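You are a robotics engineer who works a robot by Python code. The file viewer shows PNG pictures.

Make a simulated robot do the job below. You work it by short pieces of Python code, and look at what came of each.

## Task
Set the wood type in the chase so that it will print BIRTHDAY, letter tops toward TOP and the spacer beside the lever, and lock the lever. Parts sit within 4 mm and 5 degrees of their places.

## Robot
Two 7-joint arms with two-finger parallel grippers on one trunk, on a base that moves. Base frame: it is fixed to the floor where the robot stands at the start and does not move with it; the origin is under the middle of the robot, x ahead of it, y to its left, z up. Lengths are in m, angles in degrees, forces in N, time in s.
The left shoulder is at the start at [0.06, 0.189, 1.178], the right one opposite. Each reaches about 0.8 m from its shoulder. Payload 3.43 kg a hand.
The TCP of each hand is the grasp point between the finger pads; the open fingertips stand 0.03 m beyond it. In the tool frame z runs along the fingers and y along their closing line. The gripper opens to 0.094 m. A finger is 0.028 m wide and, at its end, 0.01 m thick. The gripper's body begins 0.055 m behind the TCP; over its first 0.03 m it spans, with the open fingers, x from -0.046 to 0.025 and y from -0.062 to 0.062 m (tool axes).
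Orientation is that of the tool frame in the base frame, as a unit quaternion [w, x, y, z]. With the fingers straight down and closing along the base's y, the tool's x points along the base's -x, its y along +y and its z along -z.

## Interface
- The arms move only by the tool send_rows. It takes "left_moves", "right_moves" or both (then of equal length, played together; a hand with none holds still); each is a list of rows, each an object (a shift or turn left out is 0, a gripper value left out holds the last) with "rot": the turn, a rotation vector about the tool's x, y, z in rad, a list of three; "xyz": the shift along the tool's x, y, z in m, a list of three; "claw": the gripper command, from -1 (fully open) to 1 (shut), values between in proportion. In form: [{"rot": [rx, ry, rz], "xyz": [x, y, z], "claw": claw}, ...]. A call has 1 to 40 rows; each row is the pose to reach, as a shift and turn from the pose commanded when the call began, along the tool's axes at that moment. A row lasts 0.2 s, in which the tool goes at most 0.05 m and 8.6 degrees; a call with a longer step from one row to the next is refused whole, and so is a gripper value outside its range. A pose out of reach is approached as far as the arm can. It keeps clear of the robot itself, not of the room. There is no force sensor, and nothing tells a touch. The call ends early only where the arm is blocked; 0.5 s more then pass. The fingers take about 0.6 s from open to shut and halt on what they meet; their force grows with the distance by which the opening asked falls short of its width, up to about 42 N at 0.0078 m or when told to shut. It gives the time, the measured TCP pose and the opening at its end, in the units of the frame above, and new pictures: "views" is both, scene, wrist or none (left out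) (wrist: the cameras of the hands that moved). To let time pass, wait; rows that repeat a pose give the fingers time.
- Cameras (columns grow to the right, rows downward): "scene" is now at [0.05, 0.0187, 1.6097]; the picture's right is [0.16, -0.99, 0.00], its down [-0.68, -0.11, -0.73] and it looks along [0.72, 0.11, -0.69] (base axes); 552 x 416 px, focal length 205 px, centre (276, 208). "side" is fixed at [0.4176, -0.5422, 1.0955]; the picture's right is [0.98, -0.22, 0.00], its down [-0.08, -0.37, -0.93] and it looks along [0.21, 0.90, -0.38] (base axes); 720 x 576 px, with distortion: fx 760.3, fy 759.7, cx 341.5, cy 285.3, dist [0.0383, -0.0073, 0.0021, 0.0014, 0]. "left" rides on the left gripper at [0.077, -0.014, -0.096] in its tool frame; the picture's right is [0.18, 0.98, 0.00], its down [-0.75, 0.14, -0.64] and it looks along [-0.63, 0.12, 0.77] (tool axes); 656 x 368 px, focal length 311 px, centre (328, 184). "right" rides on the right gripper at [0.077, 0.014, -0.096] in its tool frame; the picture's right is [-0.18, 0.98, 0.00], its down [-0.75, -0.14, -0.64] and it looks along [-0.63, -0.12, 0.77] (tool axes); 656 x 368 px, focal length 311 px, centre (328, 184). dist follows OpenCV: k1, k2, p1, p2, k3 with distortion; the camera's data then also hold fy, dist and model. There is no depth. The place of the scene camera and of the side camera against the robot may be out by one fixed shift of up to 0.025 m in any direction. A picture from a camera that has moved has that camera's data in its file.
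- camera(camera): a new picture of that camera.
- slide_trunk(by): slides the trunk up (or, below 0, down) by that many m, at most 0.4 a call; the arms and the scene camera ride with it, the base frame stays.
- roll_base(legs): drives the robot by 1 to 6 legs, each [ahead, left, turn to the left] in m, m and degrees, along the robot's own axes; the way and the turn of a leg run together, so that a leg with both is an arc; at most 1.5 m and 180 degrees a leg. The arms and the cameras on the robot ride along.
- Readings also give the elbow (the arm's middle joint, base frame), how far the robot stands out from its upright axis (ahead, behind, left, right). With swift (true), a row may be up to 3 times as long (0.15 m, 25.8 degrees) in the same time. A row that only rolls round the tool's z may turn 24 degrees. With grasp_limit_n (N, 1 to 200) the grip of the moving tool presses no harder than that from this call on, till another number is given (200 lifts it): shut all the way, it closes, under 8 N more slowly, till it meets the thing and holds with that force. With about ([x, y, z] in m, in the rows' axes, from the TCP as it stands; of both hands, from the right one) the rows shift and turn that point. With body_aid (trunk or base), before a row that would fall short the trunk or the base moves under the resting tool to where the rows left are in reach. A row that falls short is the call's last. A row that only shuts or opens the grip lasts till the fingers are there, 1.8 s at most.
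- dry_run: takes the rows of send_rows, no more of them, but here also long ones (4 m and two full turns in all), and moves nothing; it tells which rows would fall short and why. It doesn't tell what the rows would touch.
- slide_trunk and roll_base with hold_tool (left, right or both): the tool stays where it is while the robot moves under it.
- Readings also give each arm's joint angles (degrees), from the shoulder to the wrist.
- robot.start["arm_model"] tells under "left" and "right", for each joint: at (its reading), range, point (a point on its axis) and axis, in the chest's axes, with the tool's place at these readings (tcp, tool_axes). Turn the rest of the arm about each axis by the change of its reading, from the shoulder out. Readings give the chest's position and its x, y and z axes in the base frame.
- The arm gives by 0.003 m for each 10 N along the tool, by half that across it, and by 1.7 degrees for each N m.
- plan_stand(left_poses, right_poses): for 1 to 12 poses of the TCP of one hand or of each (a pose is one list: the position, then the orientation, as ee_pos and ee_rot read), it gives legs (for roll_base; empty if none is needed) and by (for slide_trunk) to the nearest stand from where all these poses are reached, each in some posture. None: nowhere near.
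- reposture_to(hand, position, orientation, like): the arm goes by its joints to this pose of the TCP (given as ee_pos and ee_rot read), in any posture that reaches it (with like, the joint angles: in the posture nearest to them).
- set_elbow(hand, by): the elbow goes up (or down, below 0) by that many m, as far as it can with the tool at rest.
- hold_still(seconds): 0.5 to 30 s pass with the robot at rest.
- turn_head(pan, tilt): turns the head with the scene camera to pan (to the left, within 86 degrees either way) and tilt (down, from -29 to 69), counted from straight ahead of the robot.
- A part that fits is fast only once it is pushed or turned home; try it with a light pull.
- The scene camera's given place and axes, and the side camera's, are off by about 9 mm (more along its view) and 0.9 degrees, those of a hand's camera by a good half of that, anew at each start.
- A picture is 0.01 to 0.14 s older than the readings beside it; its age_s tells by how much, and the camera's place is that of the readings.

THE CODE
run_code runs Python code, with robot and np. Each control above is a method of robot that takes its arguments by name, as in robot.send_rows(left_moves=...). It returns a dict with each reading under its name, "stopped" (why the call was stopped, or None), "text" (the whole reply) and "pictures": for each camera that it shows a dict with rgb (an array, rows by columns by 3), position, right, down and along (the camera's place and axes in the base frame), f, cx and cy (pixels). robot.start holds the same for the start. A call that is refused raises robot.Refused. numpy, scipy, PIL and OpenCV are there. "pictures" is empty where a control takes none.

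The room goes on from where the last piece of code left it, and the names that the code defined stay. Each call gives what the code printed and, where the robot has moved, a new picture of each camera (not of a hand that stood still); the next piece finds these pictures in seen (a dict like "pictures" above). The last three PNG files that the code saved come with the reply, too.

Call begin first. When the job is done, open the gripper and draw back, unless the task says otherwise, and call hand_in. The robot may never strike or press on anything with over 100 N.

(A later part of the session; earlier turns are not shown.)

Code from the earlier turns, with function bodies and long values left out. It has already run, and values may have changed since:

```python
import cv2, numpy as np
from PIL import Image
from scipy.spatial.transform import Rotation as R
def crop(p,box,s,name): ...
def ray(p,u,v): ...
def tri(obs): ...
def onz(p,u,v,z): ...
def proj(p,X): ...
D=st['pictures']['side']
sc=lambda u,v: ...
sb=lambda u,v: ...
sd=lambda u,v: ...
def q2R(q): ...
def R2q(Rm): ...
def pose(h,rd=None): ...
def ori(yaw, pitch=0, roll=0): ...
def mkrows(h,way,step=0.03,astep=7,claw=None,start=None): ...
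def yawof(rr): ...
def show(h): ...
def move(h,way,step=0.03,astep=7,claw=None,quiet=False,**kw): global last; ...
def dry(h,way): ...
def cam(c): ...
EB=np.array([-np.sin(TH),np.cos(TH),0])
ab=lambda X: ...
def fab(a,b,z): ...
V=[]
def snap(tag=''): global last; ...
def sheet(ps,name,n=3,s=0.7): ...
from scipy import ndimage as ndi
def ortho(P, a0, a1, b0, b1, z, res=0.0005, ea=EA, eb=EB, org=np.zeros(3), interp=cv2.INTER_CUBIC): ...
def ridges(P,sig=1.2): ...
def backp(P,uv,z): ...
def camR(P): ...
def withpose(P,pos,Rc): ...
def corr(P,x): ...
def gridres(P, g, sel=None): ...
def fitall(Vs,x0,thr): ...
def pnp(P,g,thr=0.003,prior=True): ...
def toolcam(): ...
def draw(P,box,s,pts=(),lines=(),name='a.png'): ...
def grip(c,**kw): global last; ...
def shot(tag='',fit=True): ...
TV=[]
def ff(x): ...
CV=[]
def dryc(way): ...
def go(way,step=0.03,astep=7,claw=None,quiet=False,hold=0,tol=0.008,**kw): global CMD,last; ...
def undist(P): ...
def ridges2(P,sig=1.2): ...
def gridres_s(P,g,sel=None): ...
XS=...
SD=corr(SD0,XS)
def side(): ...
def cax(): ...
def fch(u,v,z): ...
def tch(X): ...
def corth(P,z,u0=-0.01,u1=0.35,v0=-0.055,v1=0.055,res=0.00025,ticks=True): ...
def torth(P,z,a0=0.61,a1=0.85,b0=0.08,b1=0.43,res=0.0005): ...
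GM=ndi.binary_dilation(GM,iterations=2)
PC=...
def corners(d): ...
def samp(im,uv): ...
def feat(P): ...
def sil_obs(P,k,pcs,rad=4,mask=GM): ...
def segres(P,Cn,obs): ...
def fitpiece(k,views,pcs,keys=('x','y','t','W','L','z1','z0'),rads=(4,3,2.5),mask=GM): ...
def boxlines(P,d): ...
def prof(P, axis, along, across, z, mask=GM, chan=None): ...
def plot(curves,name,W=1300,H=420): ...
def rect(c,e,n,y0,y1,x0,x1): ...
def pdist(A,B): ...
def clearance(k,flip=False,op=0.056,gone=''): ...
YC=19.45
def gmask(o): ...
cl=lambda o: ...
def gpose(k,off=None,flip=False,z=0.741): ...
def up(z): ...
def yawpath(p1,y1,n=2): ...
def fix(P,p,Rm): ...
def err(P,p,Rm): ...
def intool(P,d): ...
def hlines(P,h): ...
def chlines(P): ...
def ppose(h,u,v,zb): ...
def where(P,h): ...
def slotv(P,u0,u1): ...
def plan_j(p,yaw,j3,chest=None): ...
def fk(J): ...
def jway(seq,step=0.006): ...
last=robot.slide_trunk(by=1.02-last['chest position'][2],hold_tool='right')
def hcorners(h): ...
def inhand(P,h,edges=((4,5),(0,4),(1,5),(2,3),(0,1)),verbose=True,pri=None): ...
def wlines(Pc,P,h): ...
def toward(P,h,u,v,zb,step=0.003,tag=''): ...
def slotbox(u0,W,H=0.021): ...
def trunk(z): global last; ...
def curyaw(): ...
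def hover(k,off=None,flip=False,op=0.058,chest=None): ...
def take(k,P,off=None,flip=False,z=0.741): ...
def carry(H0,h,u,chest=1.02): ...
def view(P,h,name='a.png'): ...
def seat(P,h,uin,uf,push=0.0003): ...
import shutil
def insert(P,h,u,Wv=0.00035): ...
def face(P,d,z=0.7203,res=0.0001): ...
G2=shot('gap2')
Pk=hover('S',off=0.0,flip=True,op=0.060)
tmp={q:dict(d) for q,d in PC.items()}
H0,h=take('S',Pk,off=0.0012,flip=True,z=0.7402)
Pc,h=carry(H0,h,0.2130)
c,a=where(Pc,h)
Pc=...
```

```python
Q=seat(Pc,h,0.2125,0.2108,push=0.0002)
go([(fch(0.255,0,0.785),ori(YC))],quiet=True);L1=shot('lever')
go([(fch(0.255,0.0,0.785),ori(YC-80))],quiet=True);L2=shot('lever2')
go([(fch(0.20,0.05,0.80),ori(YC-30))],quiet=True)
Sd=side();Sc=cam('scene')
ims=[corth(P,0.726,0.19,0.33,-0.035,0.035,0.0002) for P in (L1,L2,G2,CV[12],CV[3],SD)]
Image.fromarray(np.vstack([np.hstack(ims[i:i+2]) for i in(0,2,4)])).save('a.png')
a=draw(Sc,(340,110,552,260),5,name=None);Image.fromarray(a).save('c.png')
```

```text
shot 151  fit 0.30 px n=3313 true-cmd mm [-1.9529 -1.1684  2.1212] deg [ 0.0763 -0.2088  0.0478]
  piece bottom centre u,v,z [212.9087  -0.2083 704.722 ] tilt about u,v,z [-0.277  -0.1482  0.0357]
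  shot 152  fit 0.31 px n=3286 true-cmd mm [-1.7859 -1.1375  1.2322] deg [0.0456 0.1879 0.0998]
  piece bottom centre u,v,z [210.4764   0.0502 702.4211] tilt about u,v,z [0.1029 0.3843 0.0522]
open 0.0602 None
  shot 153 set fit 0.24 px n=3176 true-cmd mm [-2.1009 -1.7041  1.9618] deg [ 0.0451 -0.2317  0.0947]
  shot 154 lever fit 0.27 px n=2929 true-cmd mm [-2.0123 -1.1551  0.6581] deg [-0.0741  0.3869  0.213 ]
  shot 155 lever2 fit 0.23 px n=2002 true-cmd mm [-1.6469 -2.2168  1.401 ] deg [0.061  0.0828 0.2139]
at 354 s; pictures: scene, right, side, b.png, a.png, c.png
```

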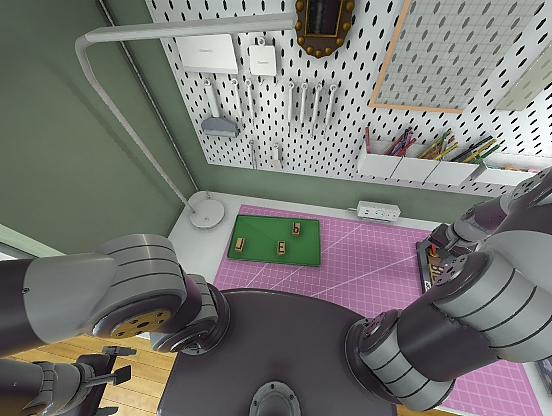

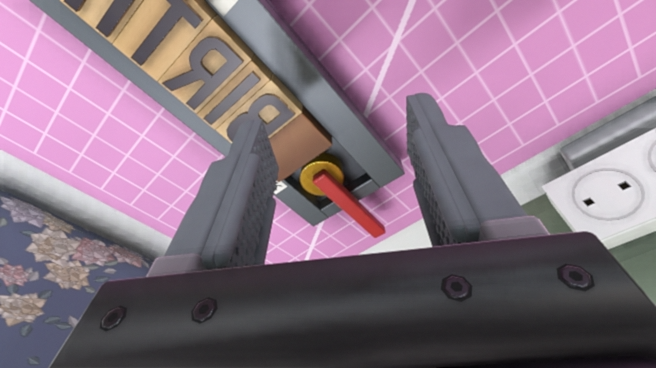

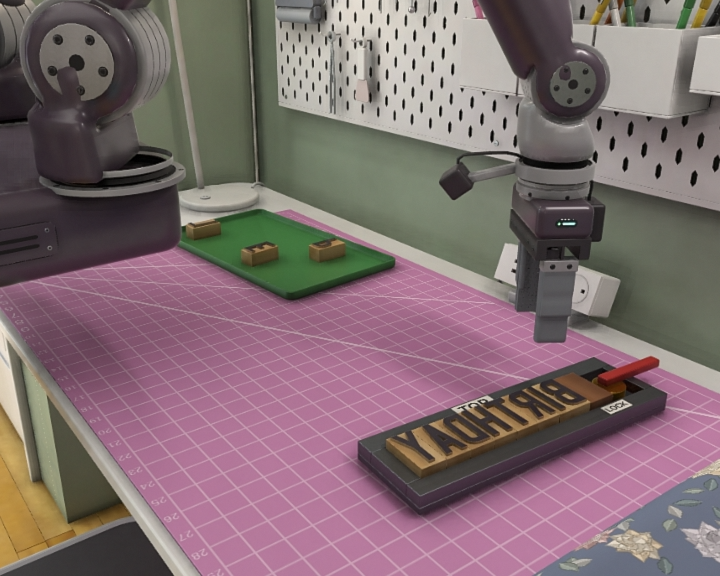

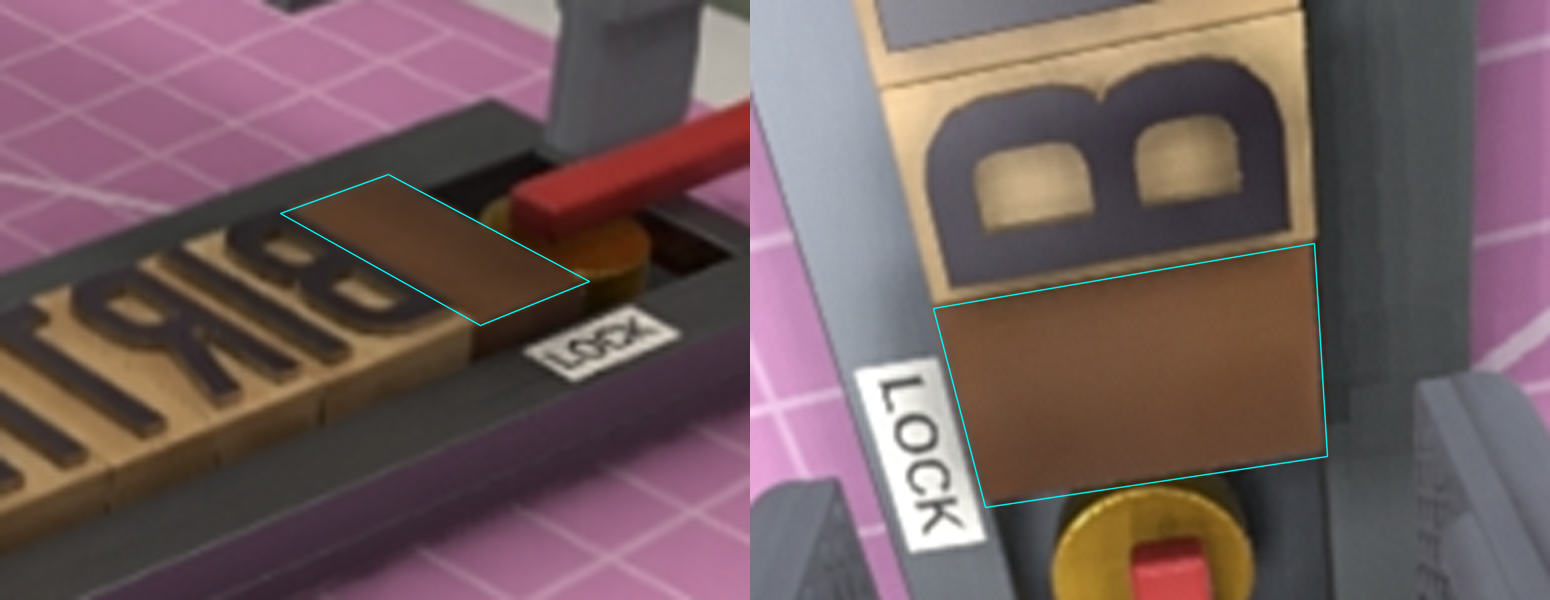

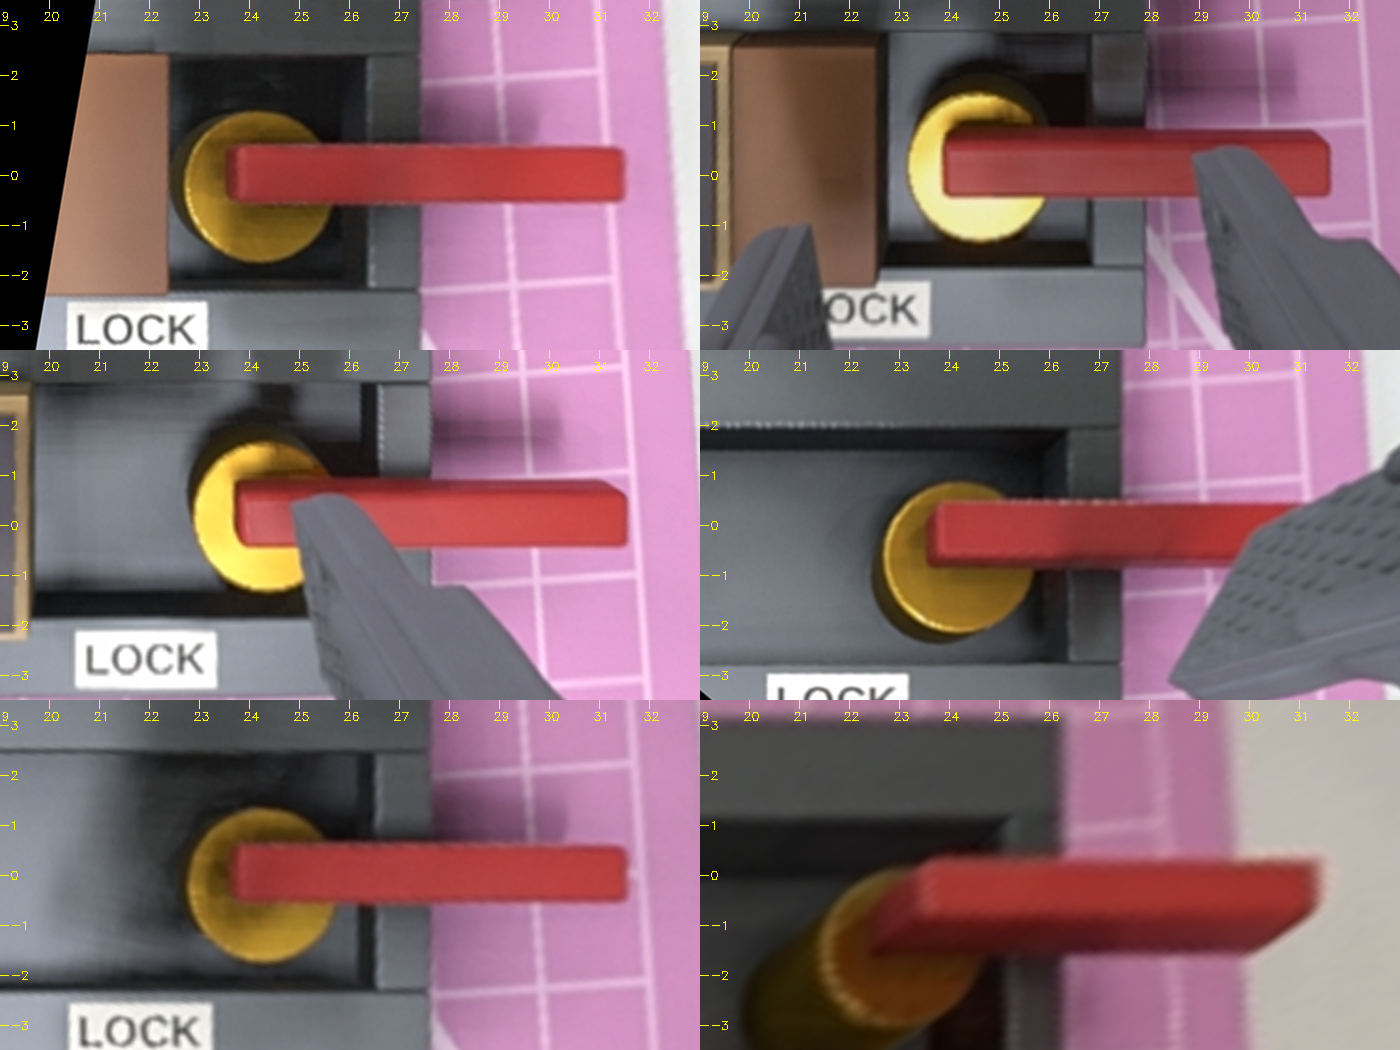

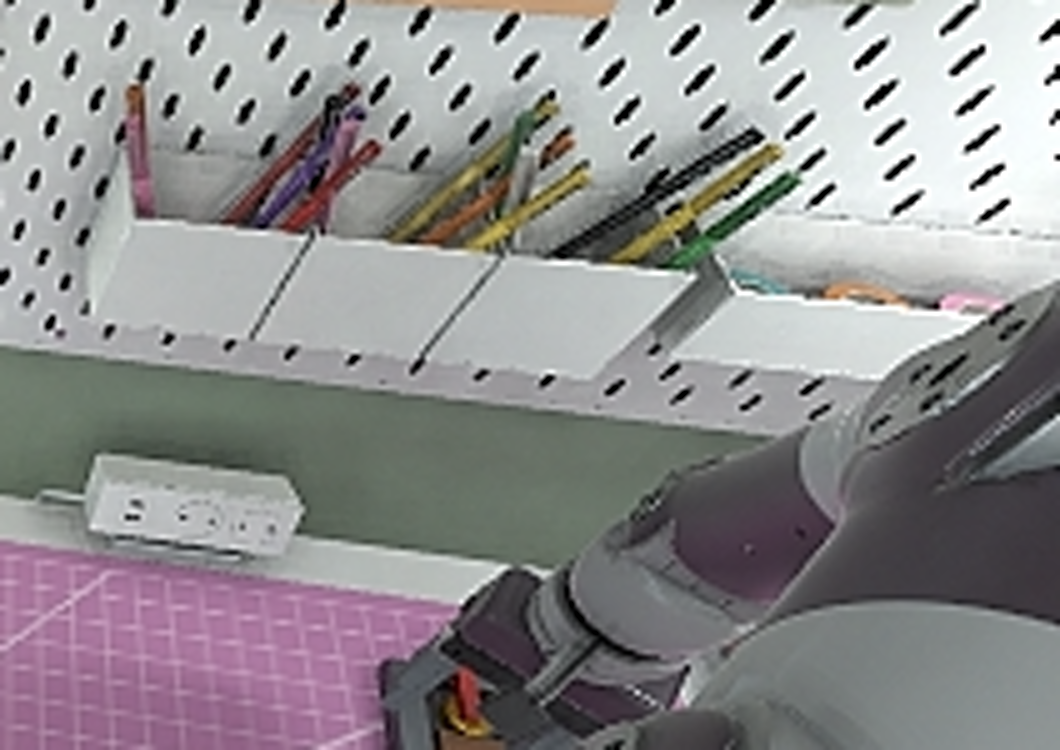

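```python
for n,a,b in [('cup3 top right',(700,272),(698,32)),('cup3 bottom right',(600,378),(668,118)),('cup1/2 top',(313,232),(524,22)),('cup2/3 top',(502,253),(597,26)),('cup1/2 bot',(252,337),(517,97)),('tray2 top left',(735,292),(697,39)),('tray2 bottom left',(672,360),(688,90))]:
    ua=(340+a[0]/5,110+a[1]/5);X,e=tri([(Sc,*ua),(corr(D,XS),*b)]);print(n,ab(X),round(X[2],3),round(e[0],4))
PIV=np.array([0.244,0.0002])
def lpose(th,r=0.060,gap=0.0,z=0.7468):
    # shut fingers behind the lever; th: lever angle (deg, negative = clockwise)
    t=np.radians(th);e=np.array([np.cos(t),np.sin(t)]);n=np.array([-e[1],e[0]]);c=PIV+r*e+n*(0.0058+0.0103+gap)
    return fch(c[0],c[1],z),ori(YC+th)
print(ab(lpose(0)[0]),ab(lpose(-10)[0]),plan_j(lpose(0,z=0.78)[0],YC,20,1.05),plan_j(lpose(-120)[0],YC-120,20,1.05))
```

```text
cup3 top right [ 0.8744 -0.2718] 1.039 0.0042
cup3 bottom right [ 0.8602 -0.2664] 0.962 0.0073
cup1/2 top [ 0.8698 -0.0663] 1.041 0.0044
cup2/3 top [ 0.8681 -0.1656] 1.041 0.0051
cup1/2 bot [ 0.8669 -0.0688] 0.958 0.0051
tray2 top left [ 0.8591 -0.2824] 1.037 0.0074
tray2 bottom left [ 0.8537 -0.2846] 0.991 0.006
[ 0.8085 -0.2943] [ 0.8094 -0.305 ] [ 35.1377  55.424   20.      58.2953   0.      46.2808 -30.2877] [47.2382 57.3282 20.     62.7692  0.     39.9026 77.6118]
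at 354 s; pictures: none, as the robot has not moved
```

```python
def lpose(th,r=0.050,gap=0.0,zlow=0.7168):
    t=np.radians(th);e=np.array([np.cos(t),np.sin(t)]);n=np.array([-e[1],e[0]]);c=PIV+r*e+n*(0.0058+0.0103+gap)
    tip=fch(c[0],c[1],0);tilt=np.arcsin(max(0,ab(tip)[0]-0.762)/0.235)
    Rm=R.from_rotvec(-tilt*EB)*ori(YC+th)
    low=min(Rm.apply([[x,y,0] for x in(-.014,.014) for y in(-.009,.009)])[:,2]);tip[2]=zlow-low
    return tip-Rm.apply([0,0,0.03]),Rm
for th in(0,-30,-60,-90,-120):
    p,Rm=lpose(th);print(th,tch(p),ab(p-Rm.apply([0,0,0.205])),Rm.as_matrix()[:,2])
grip(1,grasp_limit_n=40)
trunk(1.04)
p,Rm=lpose(0,gap=0.006,zlow=0.745)
go([(fch(0.25,0.03,0.79),Rm),(p,Rm)],step=0.015,astep=5)
Pl=shot('lv0')
p,Rm=lpose(0,gap=0.006,zlow=0.7185)
go([fix(Pl,p,Rm)],step=0.006)
Pl=shot('lv1');print(err(Pl,p,Rm))
def lview(P,name='a.png'):
    Sd=side();a=draw(Sd,(540,310,700,450),5,name=None);b=corth(P,0.7248,0.19,0.33,-0.10,0.04,0.0002);Image.fromarray(np.hstack([a,b[:700]])).save(name);return Sd
lview(Pl);
```

```text
0 [0.2894 0.0159 0.7487] [ 0.762  -0.2934] [ 0.1412  0.0647 -0.9879]
-30 [ 0.2908 -0.0113  0.749 ] [ 0.762  -0.3205] [ 0.137   0.0627 -0.9886]
-60 [ 0.2803 -0.0353  0.7479] [ 0.762  -0.3435] [ 0.0808  0.037  -0.996 ]
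-90 [ 0.2601 -0.0498  0.7468] [ 0.7588 -0.3561] [ 0.  0. -1.]
-120 [ 0.2329 -0.0512  0.7468] [ 0.7316 -0.3551] [ 0.  0. -1.]
open 0.0 None
trunk 1.0395 None [-1.9919 -1.3457  0.5   ]
read-cmd mm [-3.1515 -0.7584  1.4498] deg [-0.0542  0.0323  0.1901] open 0.0 J [38.0, 45.4, 24.8, 71.7, 10.8, 31.3, -42.1] elbow [ 0.6091 -0.1653] 1.1748
  shot 156 lv0 fit 0.28 px n=2607 true-cmd mm [-2.9962 -1.184   1.1068] deg [-0.0301 -0.1075  0.1017]
read-cmd mm [-3.1477 -0.7424  0.8566] deg [-0.1689 -0.2046  0.1682] open 0.0 J [37.8, 49.7, 25.1, 69.0, 11.4, 29.4, -42.6] elbow [ 0.6113 -0.1689] 1.152
  shot 157 lv1 fit 0.30 px n=2696 true-cmd mm [-1.9955 -1.8297  1.3666] deg [-0.0434 -0.2283  0.1595]
(array([-0.7613, -0.9392, -0.1555]), array([ 0.0429, -0.1087, -0.0669]))
at 359 s; pictures: scene, right, left, side, a.png
```

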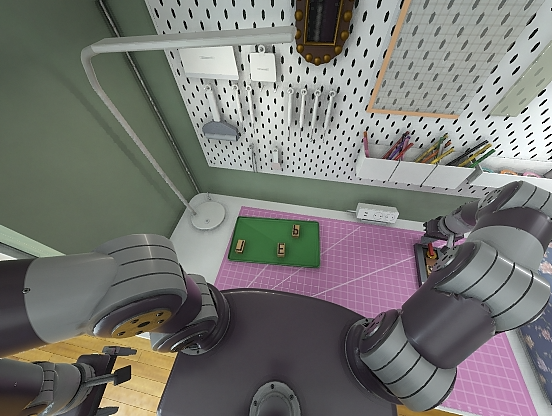

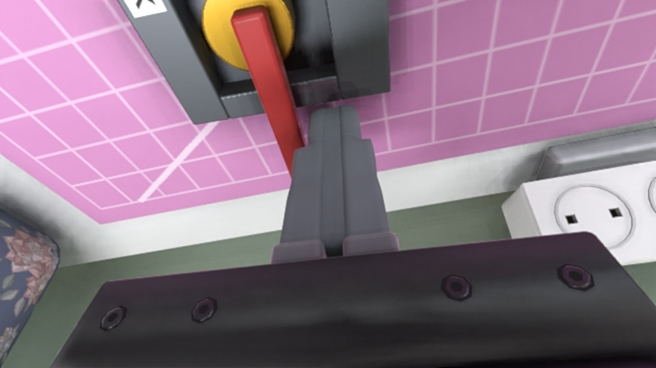

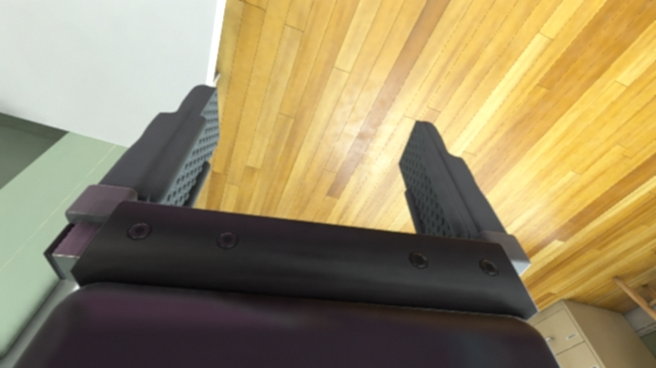

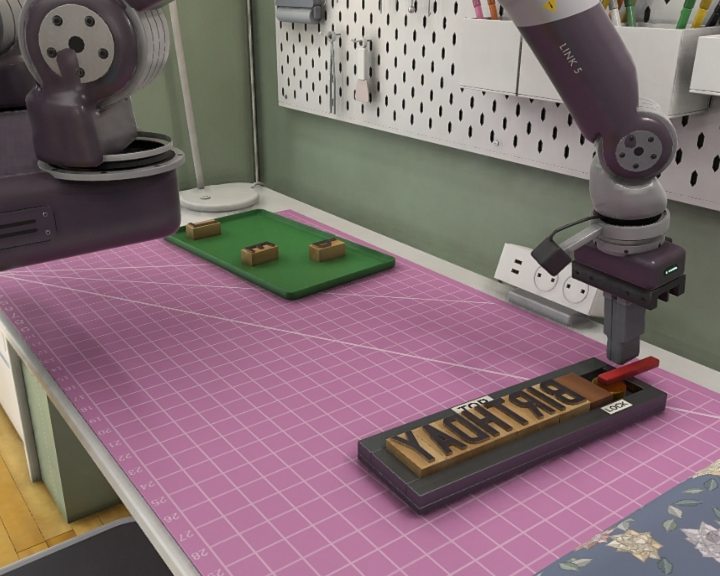

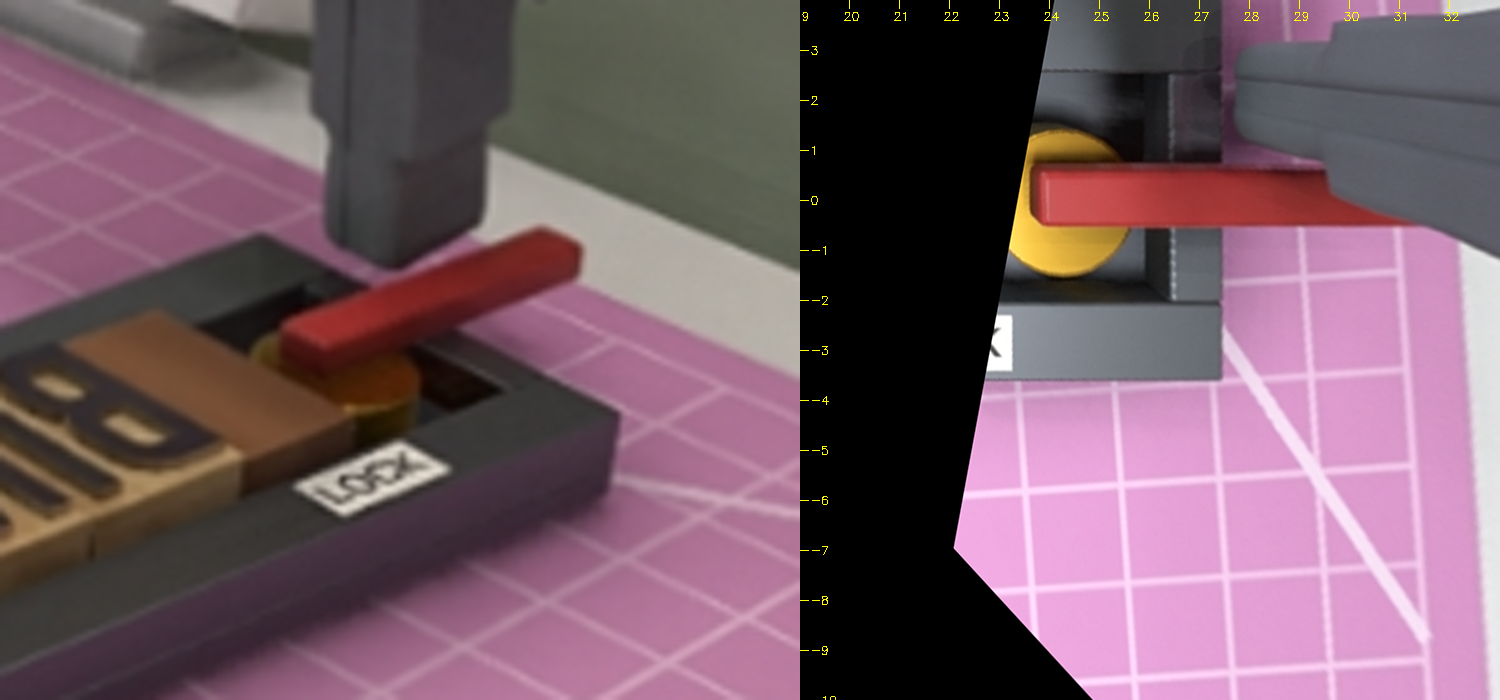

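```python
dP=np.array([0.0022,0.0015,-0.0012]);dR=R.from_rotvec([0.04,0.2,-0.15],degrees=True)
def arc(t0,t1,dt=3):
    n=max(1,int(np.ceil(abs(t1-t0)/dt)));way=[]
    for th in np.linspace(t0,t1,n+1):
        p,Rm=lpose(th);way.append((p+dP,dR*Rm,0.004))
    go(way,quiet=True,tol=0.012)
    P=shot('arc%d'%t1);p,Rm=lpose(t1);Tp,TR=P['T'];print('  tip lag in tool axes mm',Rm.inv().apply(Tp+TR.apply([0,0,0.03])-p-Rm.apply([0,0,0.03]))*1000,'deg',(Rm.inv()*TR).as_rotvec(degrees=True),last['right_joint angles'])
    return P
def leverang(P,z=0.7248):
    res=0.0002;im=corth(P,z,0.17,0.33,-0.10,0.04,res,ticks=False).astype(float)
    m=(im[...,0]>1.9*im[...,1])&(im[...,0]>1.9*im[...,2])&(im[...,0]>90)&(im[...,2]>0.6*im[...,1]);m=ndi.binary_opening(m,iterations=3);lab,n=ndi.label(m)
    m=lab==1+np.argmax(ndi.sum(m,lab,range(1,n+1)));y,x=np.nonzero(m)
    (cx,cy),(w,hh),an=cv2.minAreaRect(np.stack([x,y],1).astype(np.float32))
    if w<hh: an+=90;w,hh=hh,w
    an=-an;an=(an+160)%180-160
    return round(an,1),round((0.17+cx*res)*1000,1),round((0.04-cy*res)*1000,1),round(w*res*1000,1),round(hh*res*1000,1)
print(leverang(Pl),leverang(SD))
Pa=arc(0,-30);Sd=lview(Pa);print(leverang(Pa),leverang(Sd))
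```

```text
(-1.5, 272.8, 0.4, 72.6, 12.7) (-1.9, 271.5, -4.2, 86.1, 18.1)
  shot 158 arc-30 fit 0.35 px n=2547 true-cmd mm [-2.3697 -0.7105  1.4978] deg [ 0.1018 -0.1382  0.487 ]
  tip lag in tool axes mm [ 0.3369  0.8573 -0.2683] deg [-0.1675  0.1152 -0.3101] [40.9, 54.9, 20.9, 64.2, 10.6, 34.1, -14.3]
(-30.1, 262.2, -9.0, 56.5, 11.8) (-31.1, 268.0, -20.6, 79.3, 21.8)
at 362 s; pictures: scene, right, side, a.png
```

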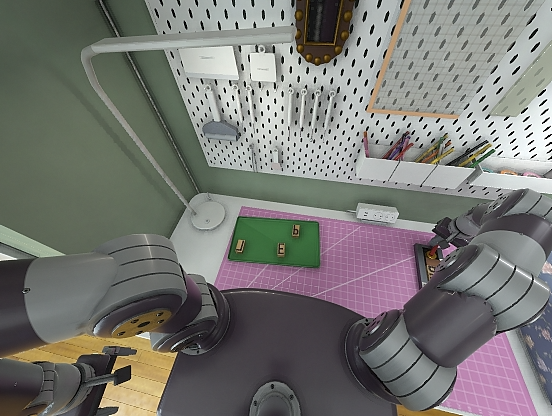

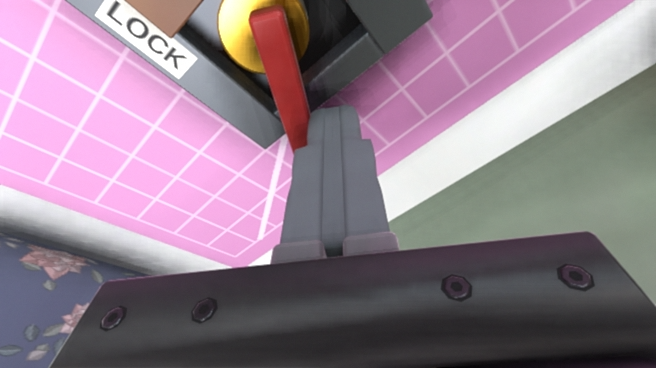

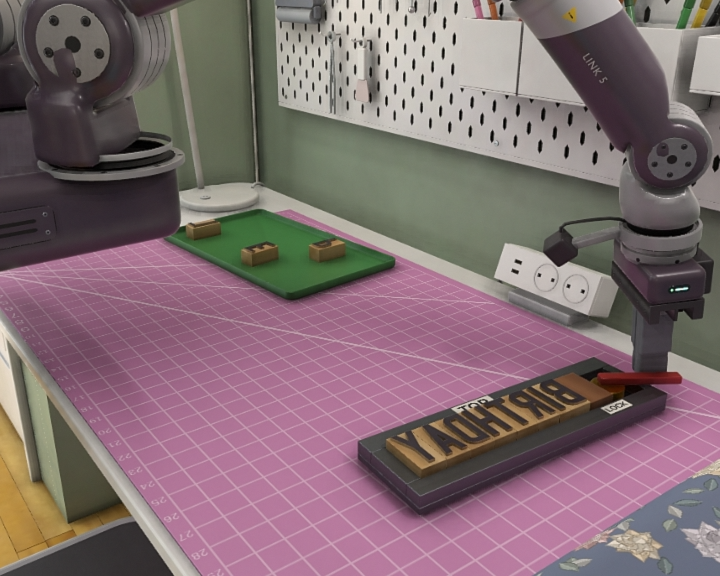

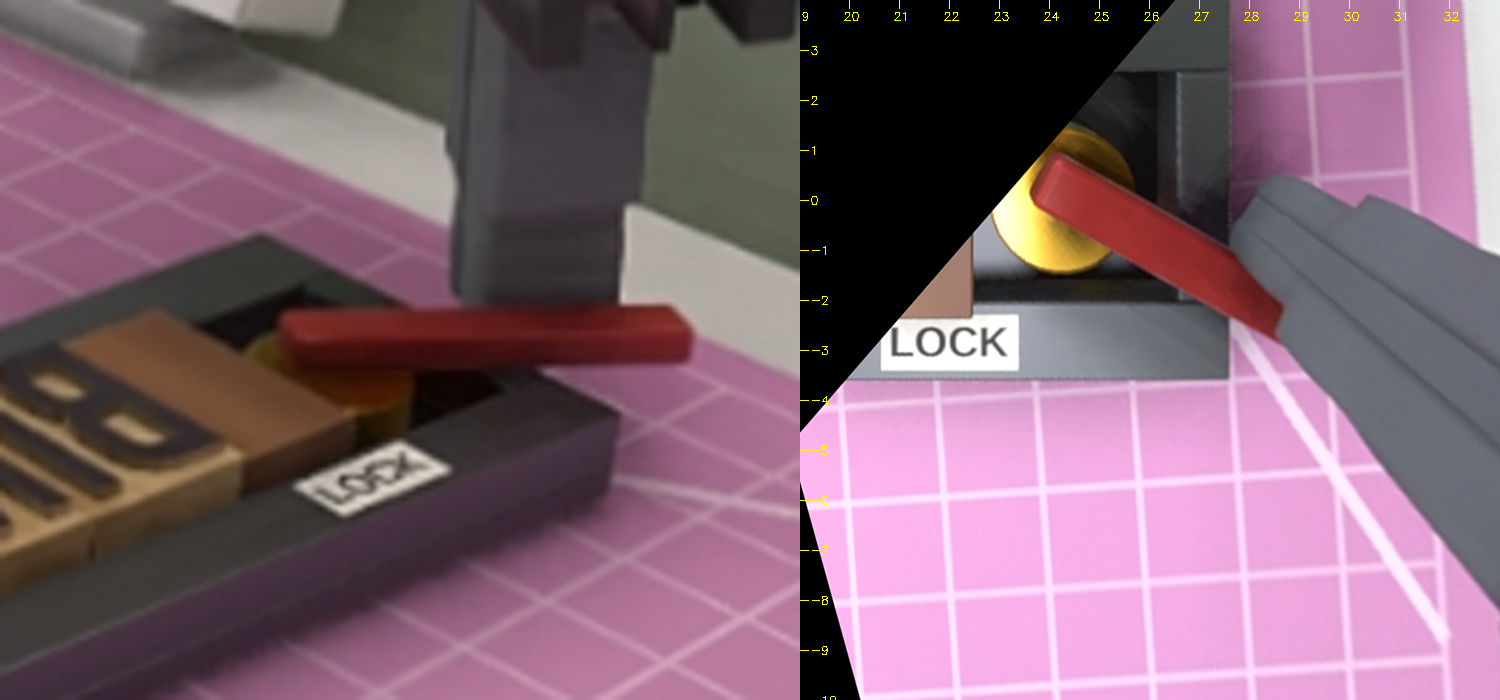

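```python
t=-30
for t1 in(-60,-75,-85):
    Pa=arc(t,t1);t=t1;Sd=lview(Pa);a=leverang(Pa);print(a,leverang(Sd))
    if abs(a[0]-t1)>4: break
```

```text
shot 159 arc-60 fit 0.32 px n=2303 true-cmd mm [-2.9444 -1.4773  1.6176] deg [ 0.0576 -0.0912  0.5169]
  tip lag in tool axes mm [ 0.6553 -0.4224 -0.4754] deg [-0.0162  0.1749 -0.3537] [42.8, 58.8, 17.4, 60.7, 5.4, 40.0, 18.1]
(-62.4, 254.9, -17.3, 57.3, 11.8) (-62.5, 253.5, -32.4, 79.1, 24.3)
  shot 160 arc-75 fit 0.29 px n=2546 true-cmd mm [-2.213  -1.1074  1.6625] deg [ 0.1915 -0.1049  0.0774]
  tip lag in tool axes mm [ 0.4544  0.2572 -0.4562] deg [-0.0518  0.2417  0.0824] [43.5, 60.0, 16.3, 59.7, 2.6, 42.5, 34.7]
(-76.5, 250.5, -19.3, 57.3, 12.0) (-75.7, 246.4, -35.0, 81.7, 24.4)
  shot 161 arc-85 fit 0.27 px n=2801 true-cmd mm [-1.8895 -1.2288  1.2667] deg [0.1866 0.1207 0.016 ]
  tip lag in tool axes mm [ 0.2955  0.2915 -0.0653] deg [0.1985 0.3382 0.1355] [43.7, 61.1, 15.5, 58.6, 0.5, 44.9, 46.0]
(-86.9, 246.9, -20.2, 57.4, 11.7) (-93.4, 246.1, -36.4, 85.6, 22.4)
at 368 s; pictures: scene, right, side, a.png
```

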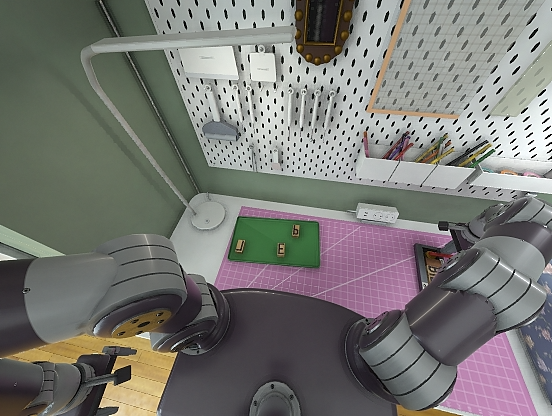

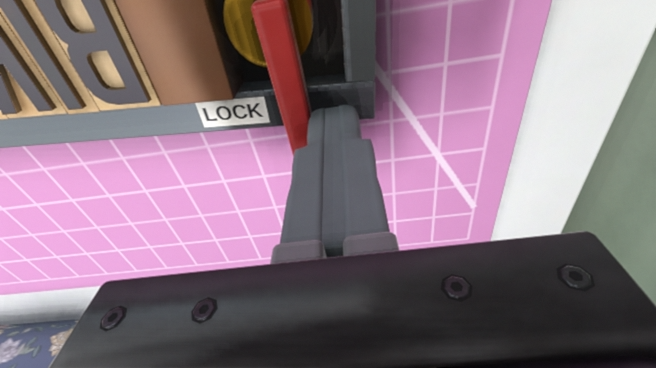

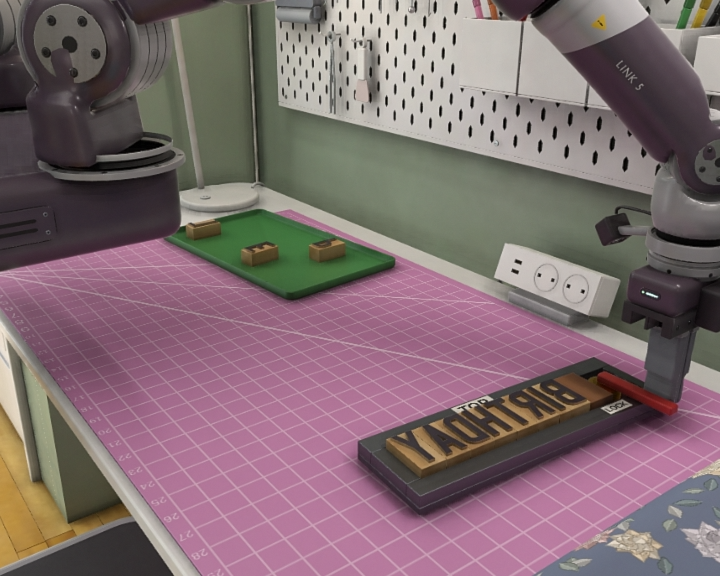

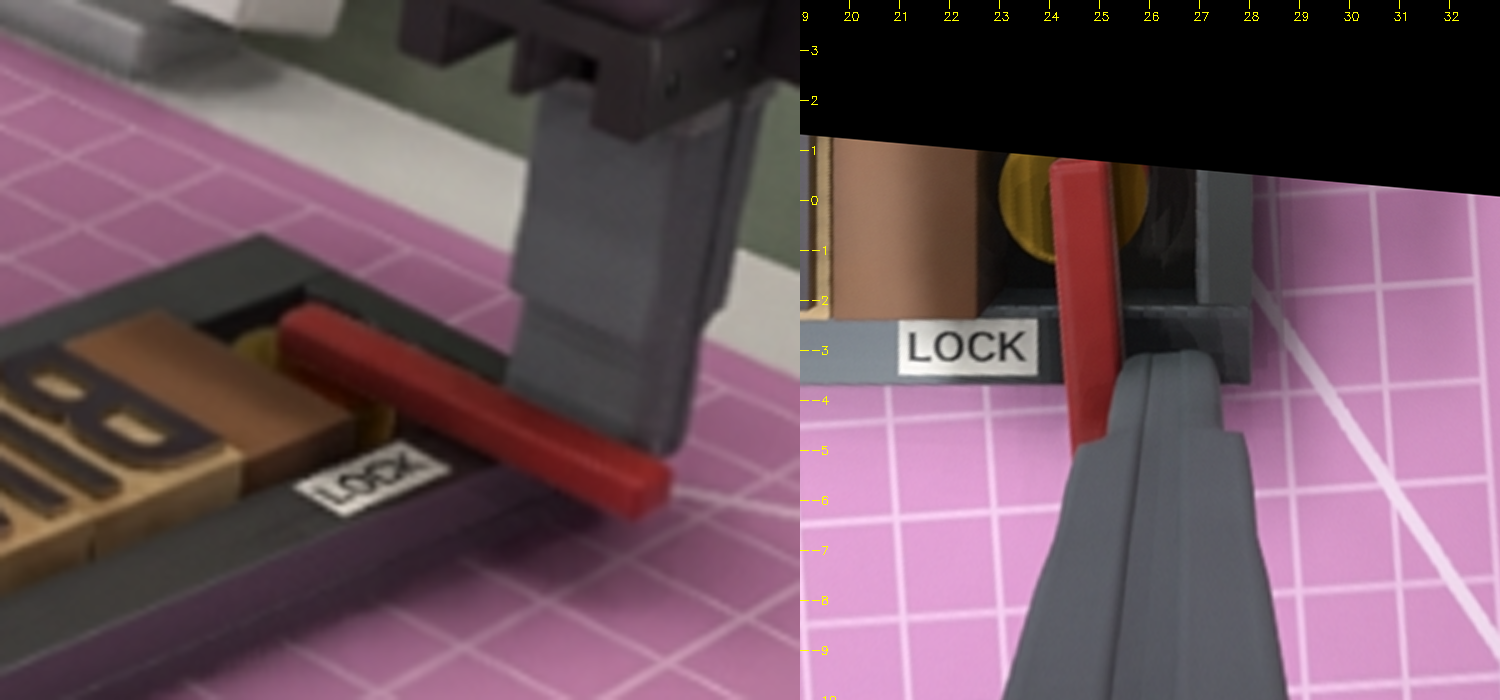

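```python
def lag(P,th):
    p,Rm=lpose(th);Tp,TR=P['T'];return Rm.inv().apply(Tp+TR.apply([0,0,0.03])-p-Rm.apply([0,0,0.03]))[1]*1000
ims=[]
for t1 in(-89,-93,-97,-101,-105):
    Pa=arc(t,t1,2);t=t1;a=leverang(Pa);print(a)
    ims.append(corth(Pa,0.7165,0.20,0.29,-0.06,0.02,0.0002))
    if lag(Pa,t1)>2.2 or a[0]-t1>2: break
while len(ims)<6: ims.append(np.zeros_like(ims[0]))
Image.fromarray(np.vstack([np.hstack(ims[:3]),np.hstack(ims[3:6])])).save('b.png')
Sd=lview(Pa)
```

```text
shot 162 arc-89 fit 0.28 px n=2897 true-cmd mm [-1.6489 -1.1243  1.1964] deg [0.2733 0.2532 0.1936]
  tip lag in tool axes mm [0.3958 0.4823 0.0022] deg [ 0.3158  0.4514 -0.044 ] [44.0, 61.1, 15.5, 58.7, 0.2, 45.2, 49.7]
(-91.2, 245.4, -20.6, 57.8, 11.6)
  shot 163 arc-93 fit 0.28 px n=2830 true-cmd mm [ 0.1584 -0.128   1.3159] deg [ 0.1719 -0.5072  0.5534]
  tip lag in tool axes mm [ 0.7094  2.8356 -0.1166] deg [-0.3542  0.1161 -0.4039] [44.2, 60.2, 16.1, 59.6, 0.3, 44.0, 53.3]
(-91.1, 245.4, -19.7, 56.7, 11.4)
at 370 s; pictures: scene, right, side, b.png, a.png
```

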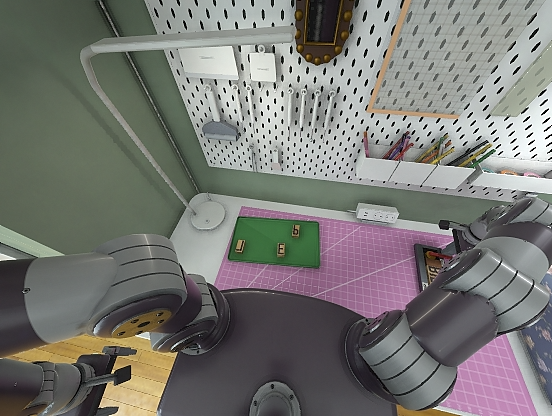

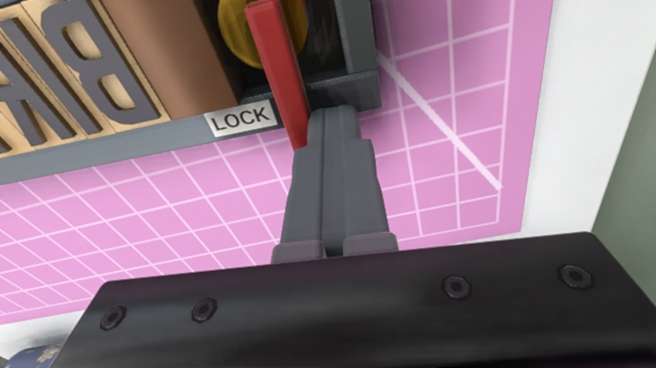

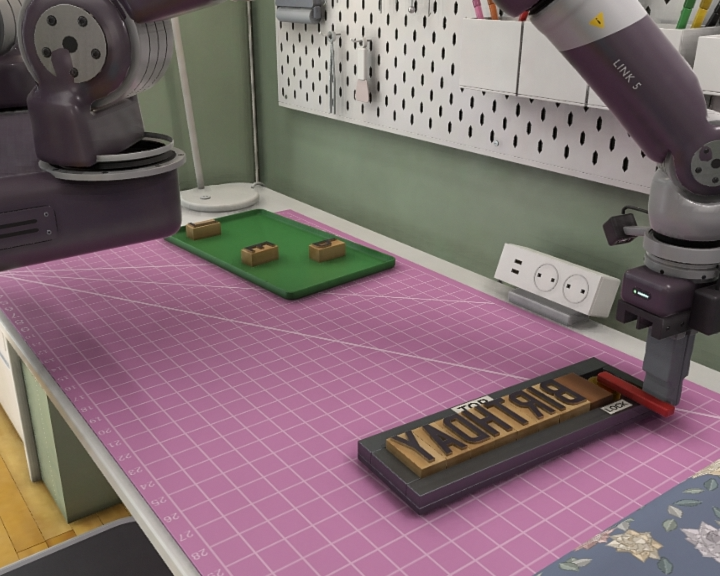

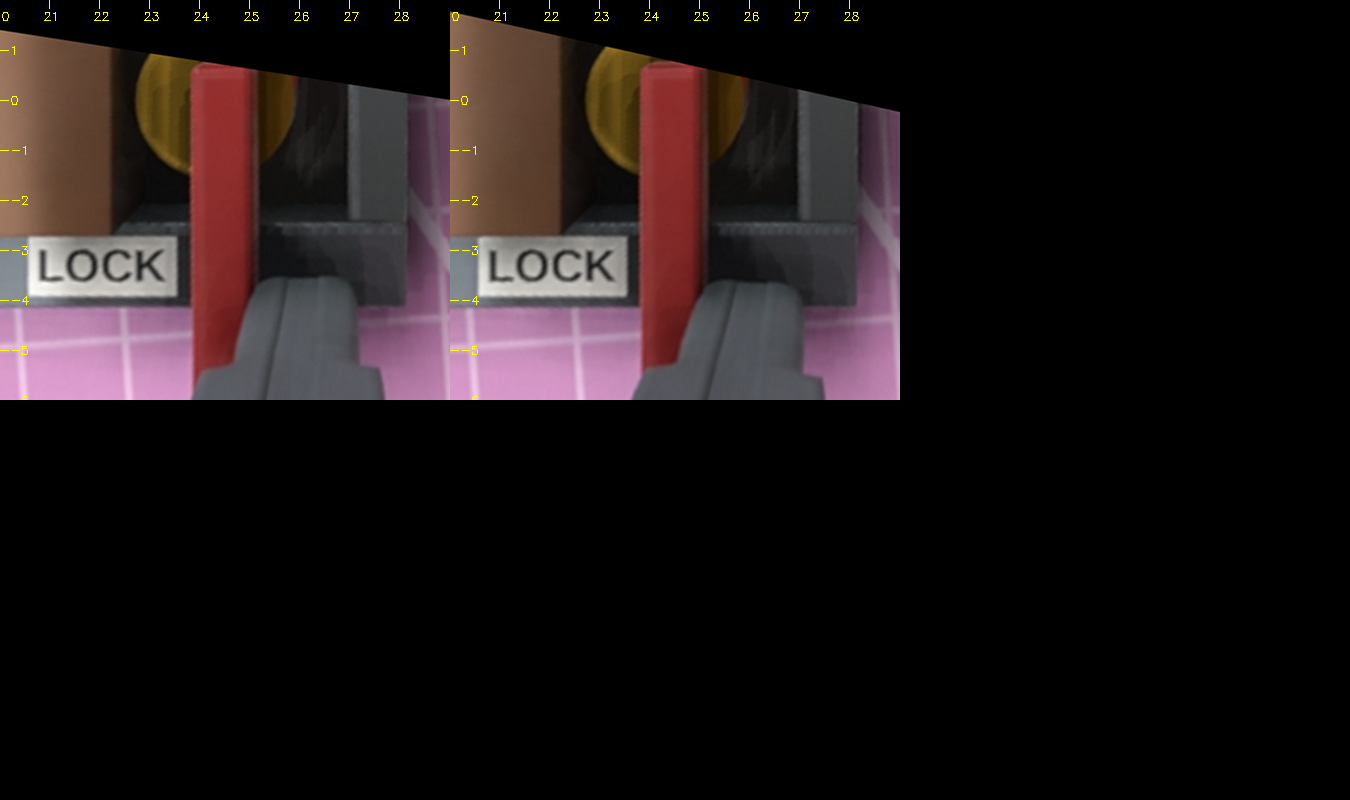

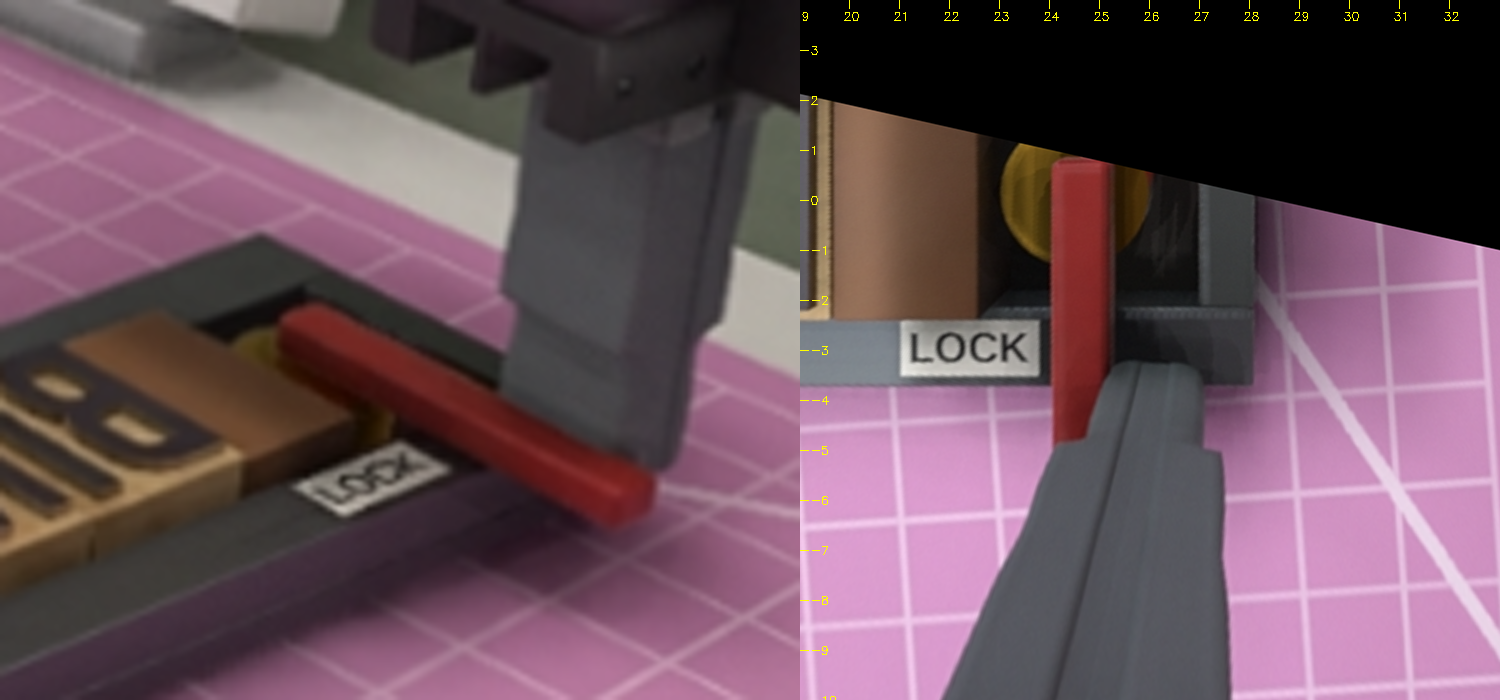

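```python
way=[]
for th,g,zl in[(-89,0.0,0.7168),(-86,0.004,0.7168),(-86,0.005,0.735),(-86,0.005,0.76)]:
    p,Rm=lpose(th,gap=g,zlow=zl);way.append((p+dP,dR*Rm,0.005))
go(way,quiet=True,tol=0.012)
FV=[]
for u,v,z in[(0.235,-0.015,0.80),(0.15,-0.005,0.81),(0.06,-0.005,0.81)]:
    go([(fch(u,v,z),ori(YC-80,6))],claw=-1,quiet=True,step=0.02);FV.append(shot('final'))
print(leverang(FV[0]))
Image.fromarray(np.vstack([corth(P,0.7235,-0.02,0.30,-0.08 if P is FV[0] else -0.045,0.045,0.00025) for P in FV])).save('a.png')
print(last['right_joint angles'])
```

```text
shot 164 final fit 0.23 px n=2476 true-cmd mm [-1.3664 -2.3632  1.5802] deg [-0.1288 -0.1433  0.3022]
  shot 165 final fit 0.22 px n=3163 true-cmd mm [-1.8644 -1.3931  1.1352] deg [-0.0388  0.0108  0.2533]
  shot 166 final fit 0.21 px n=3012 true-cmd mm [-1.7346 -2.0797  1.6345] deg [-0.0228  0.0365  0.2488]
(-90.0, 245.5, -30.1, 78.6, 12.2)
[61.5, 24.2, 31.5, 99.2, 4.5, 30.7, 19.2]
at 377 s; pictures: scene, right, side, a.png
```

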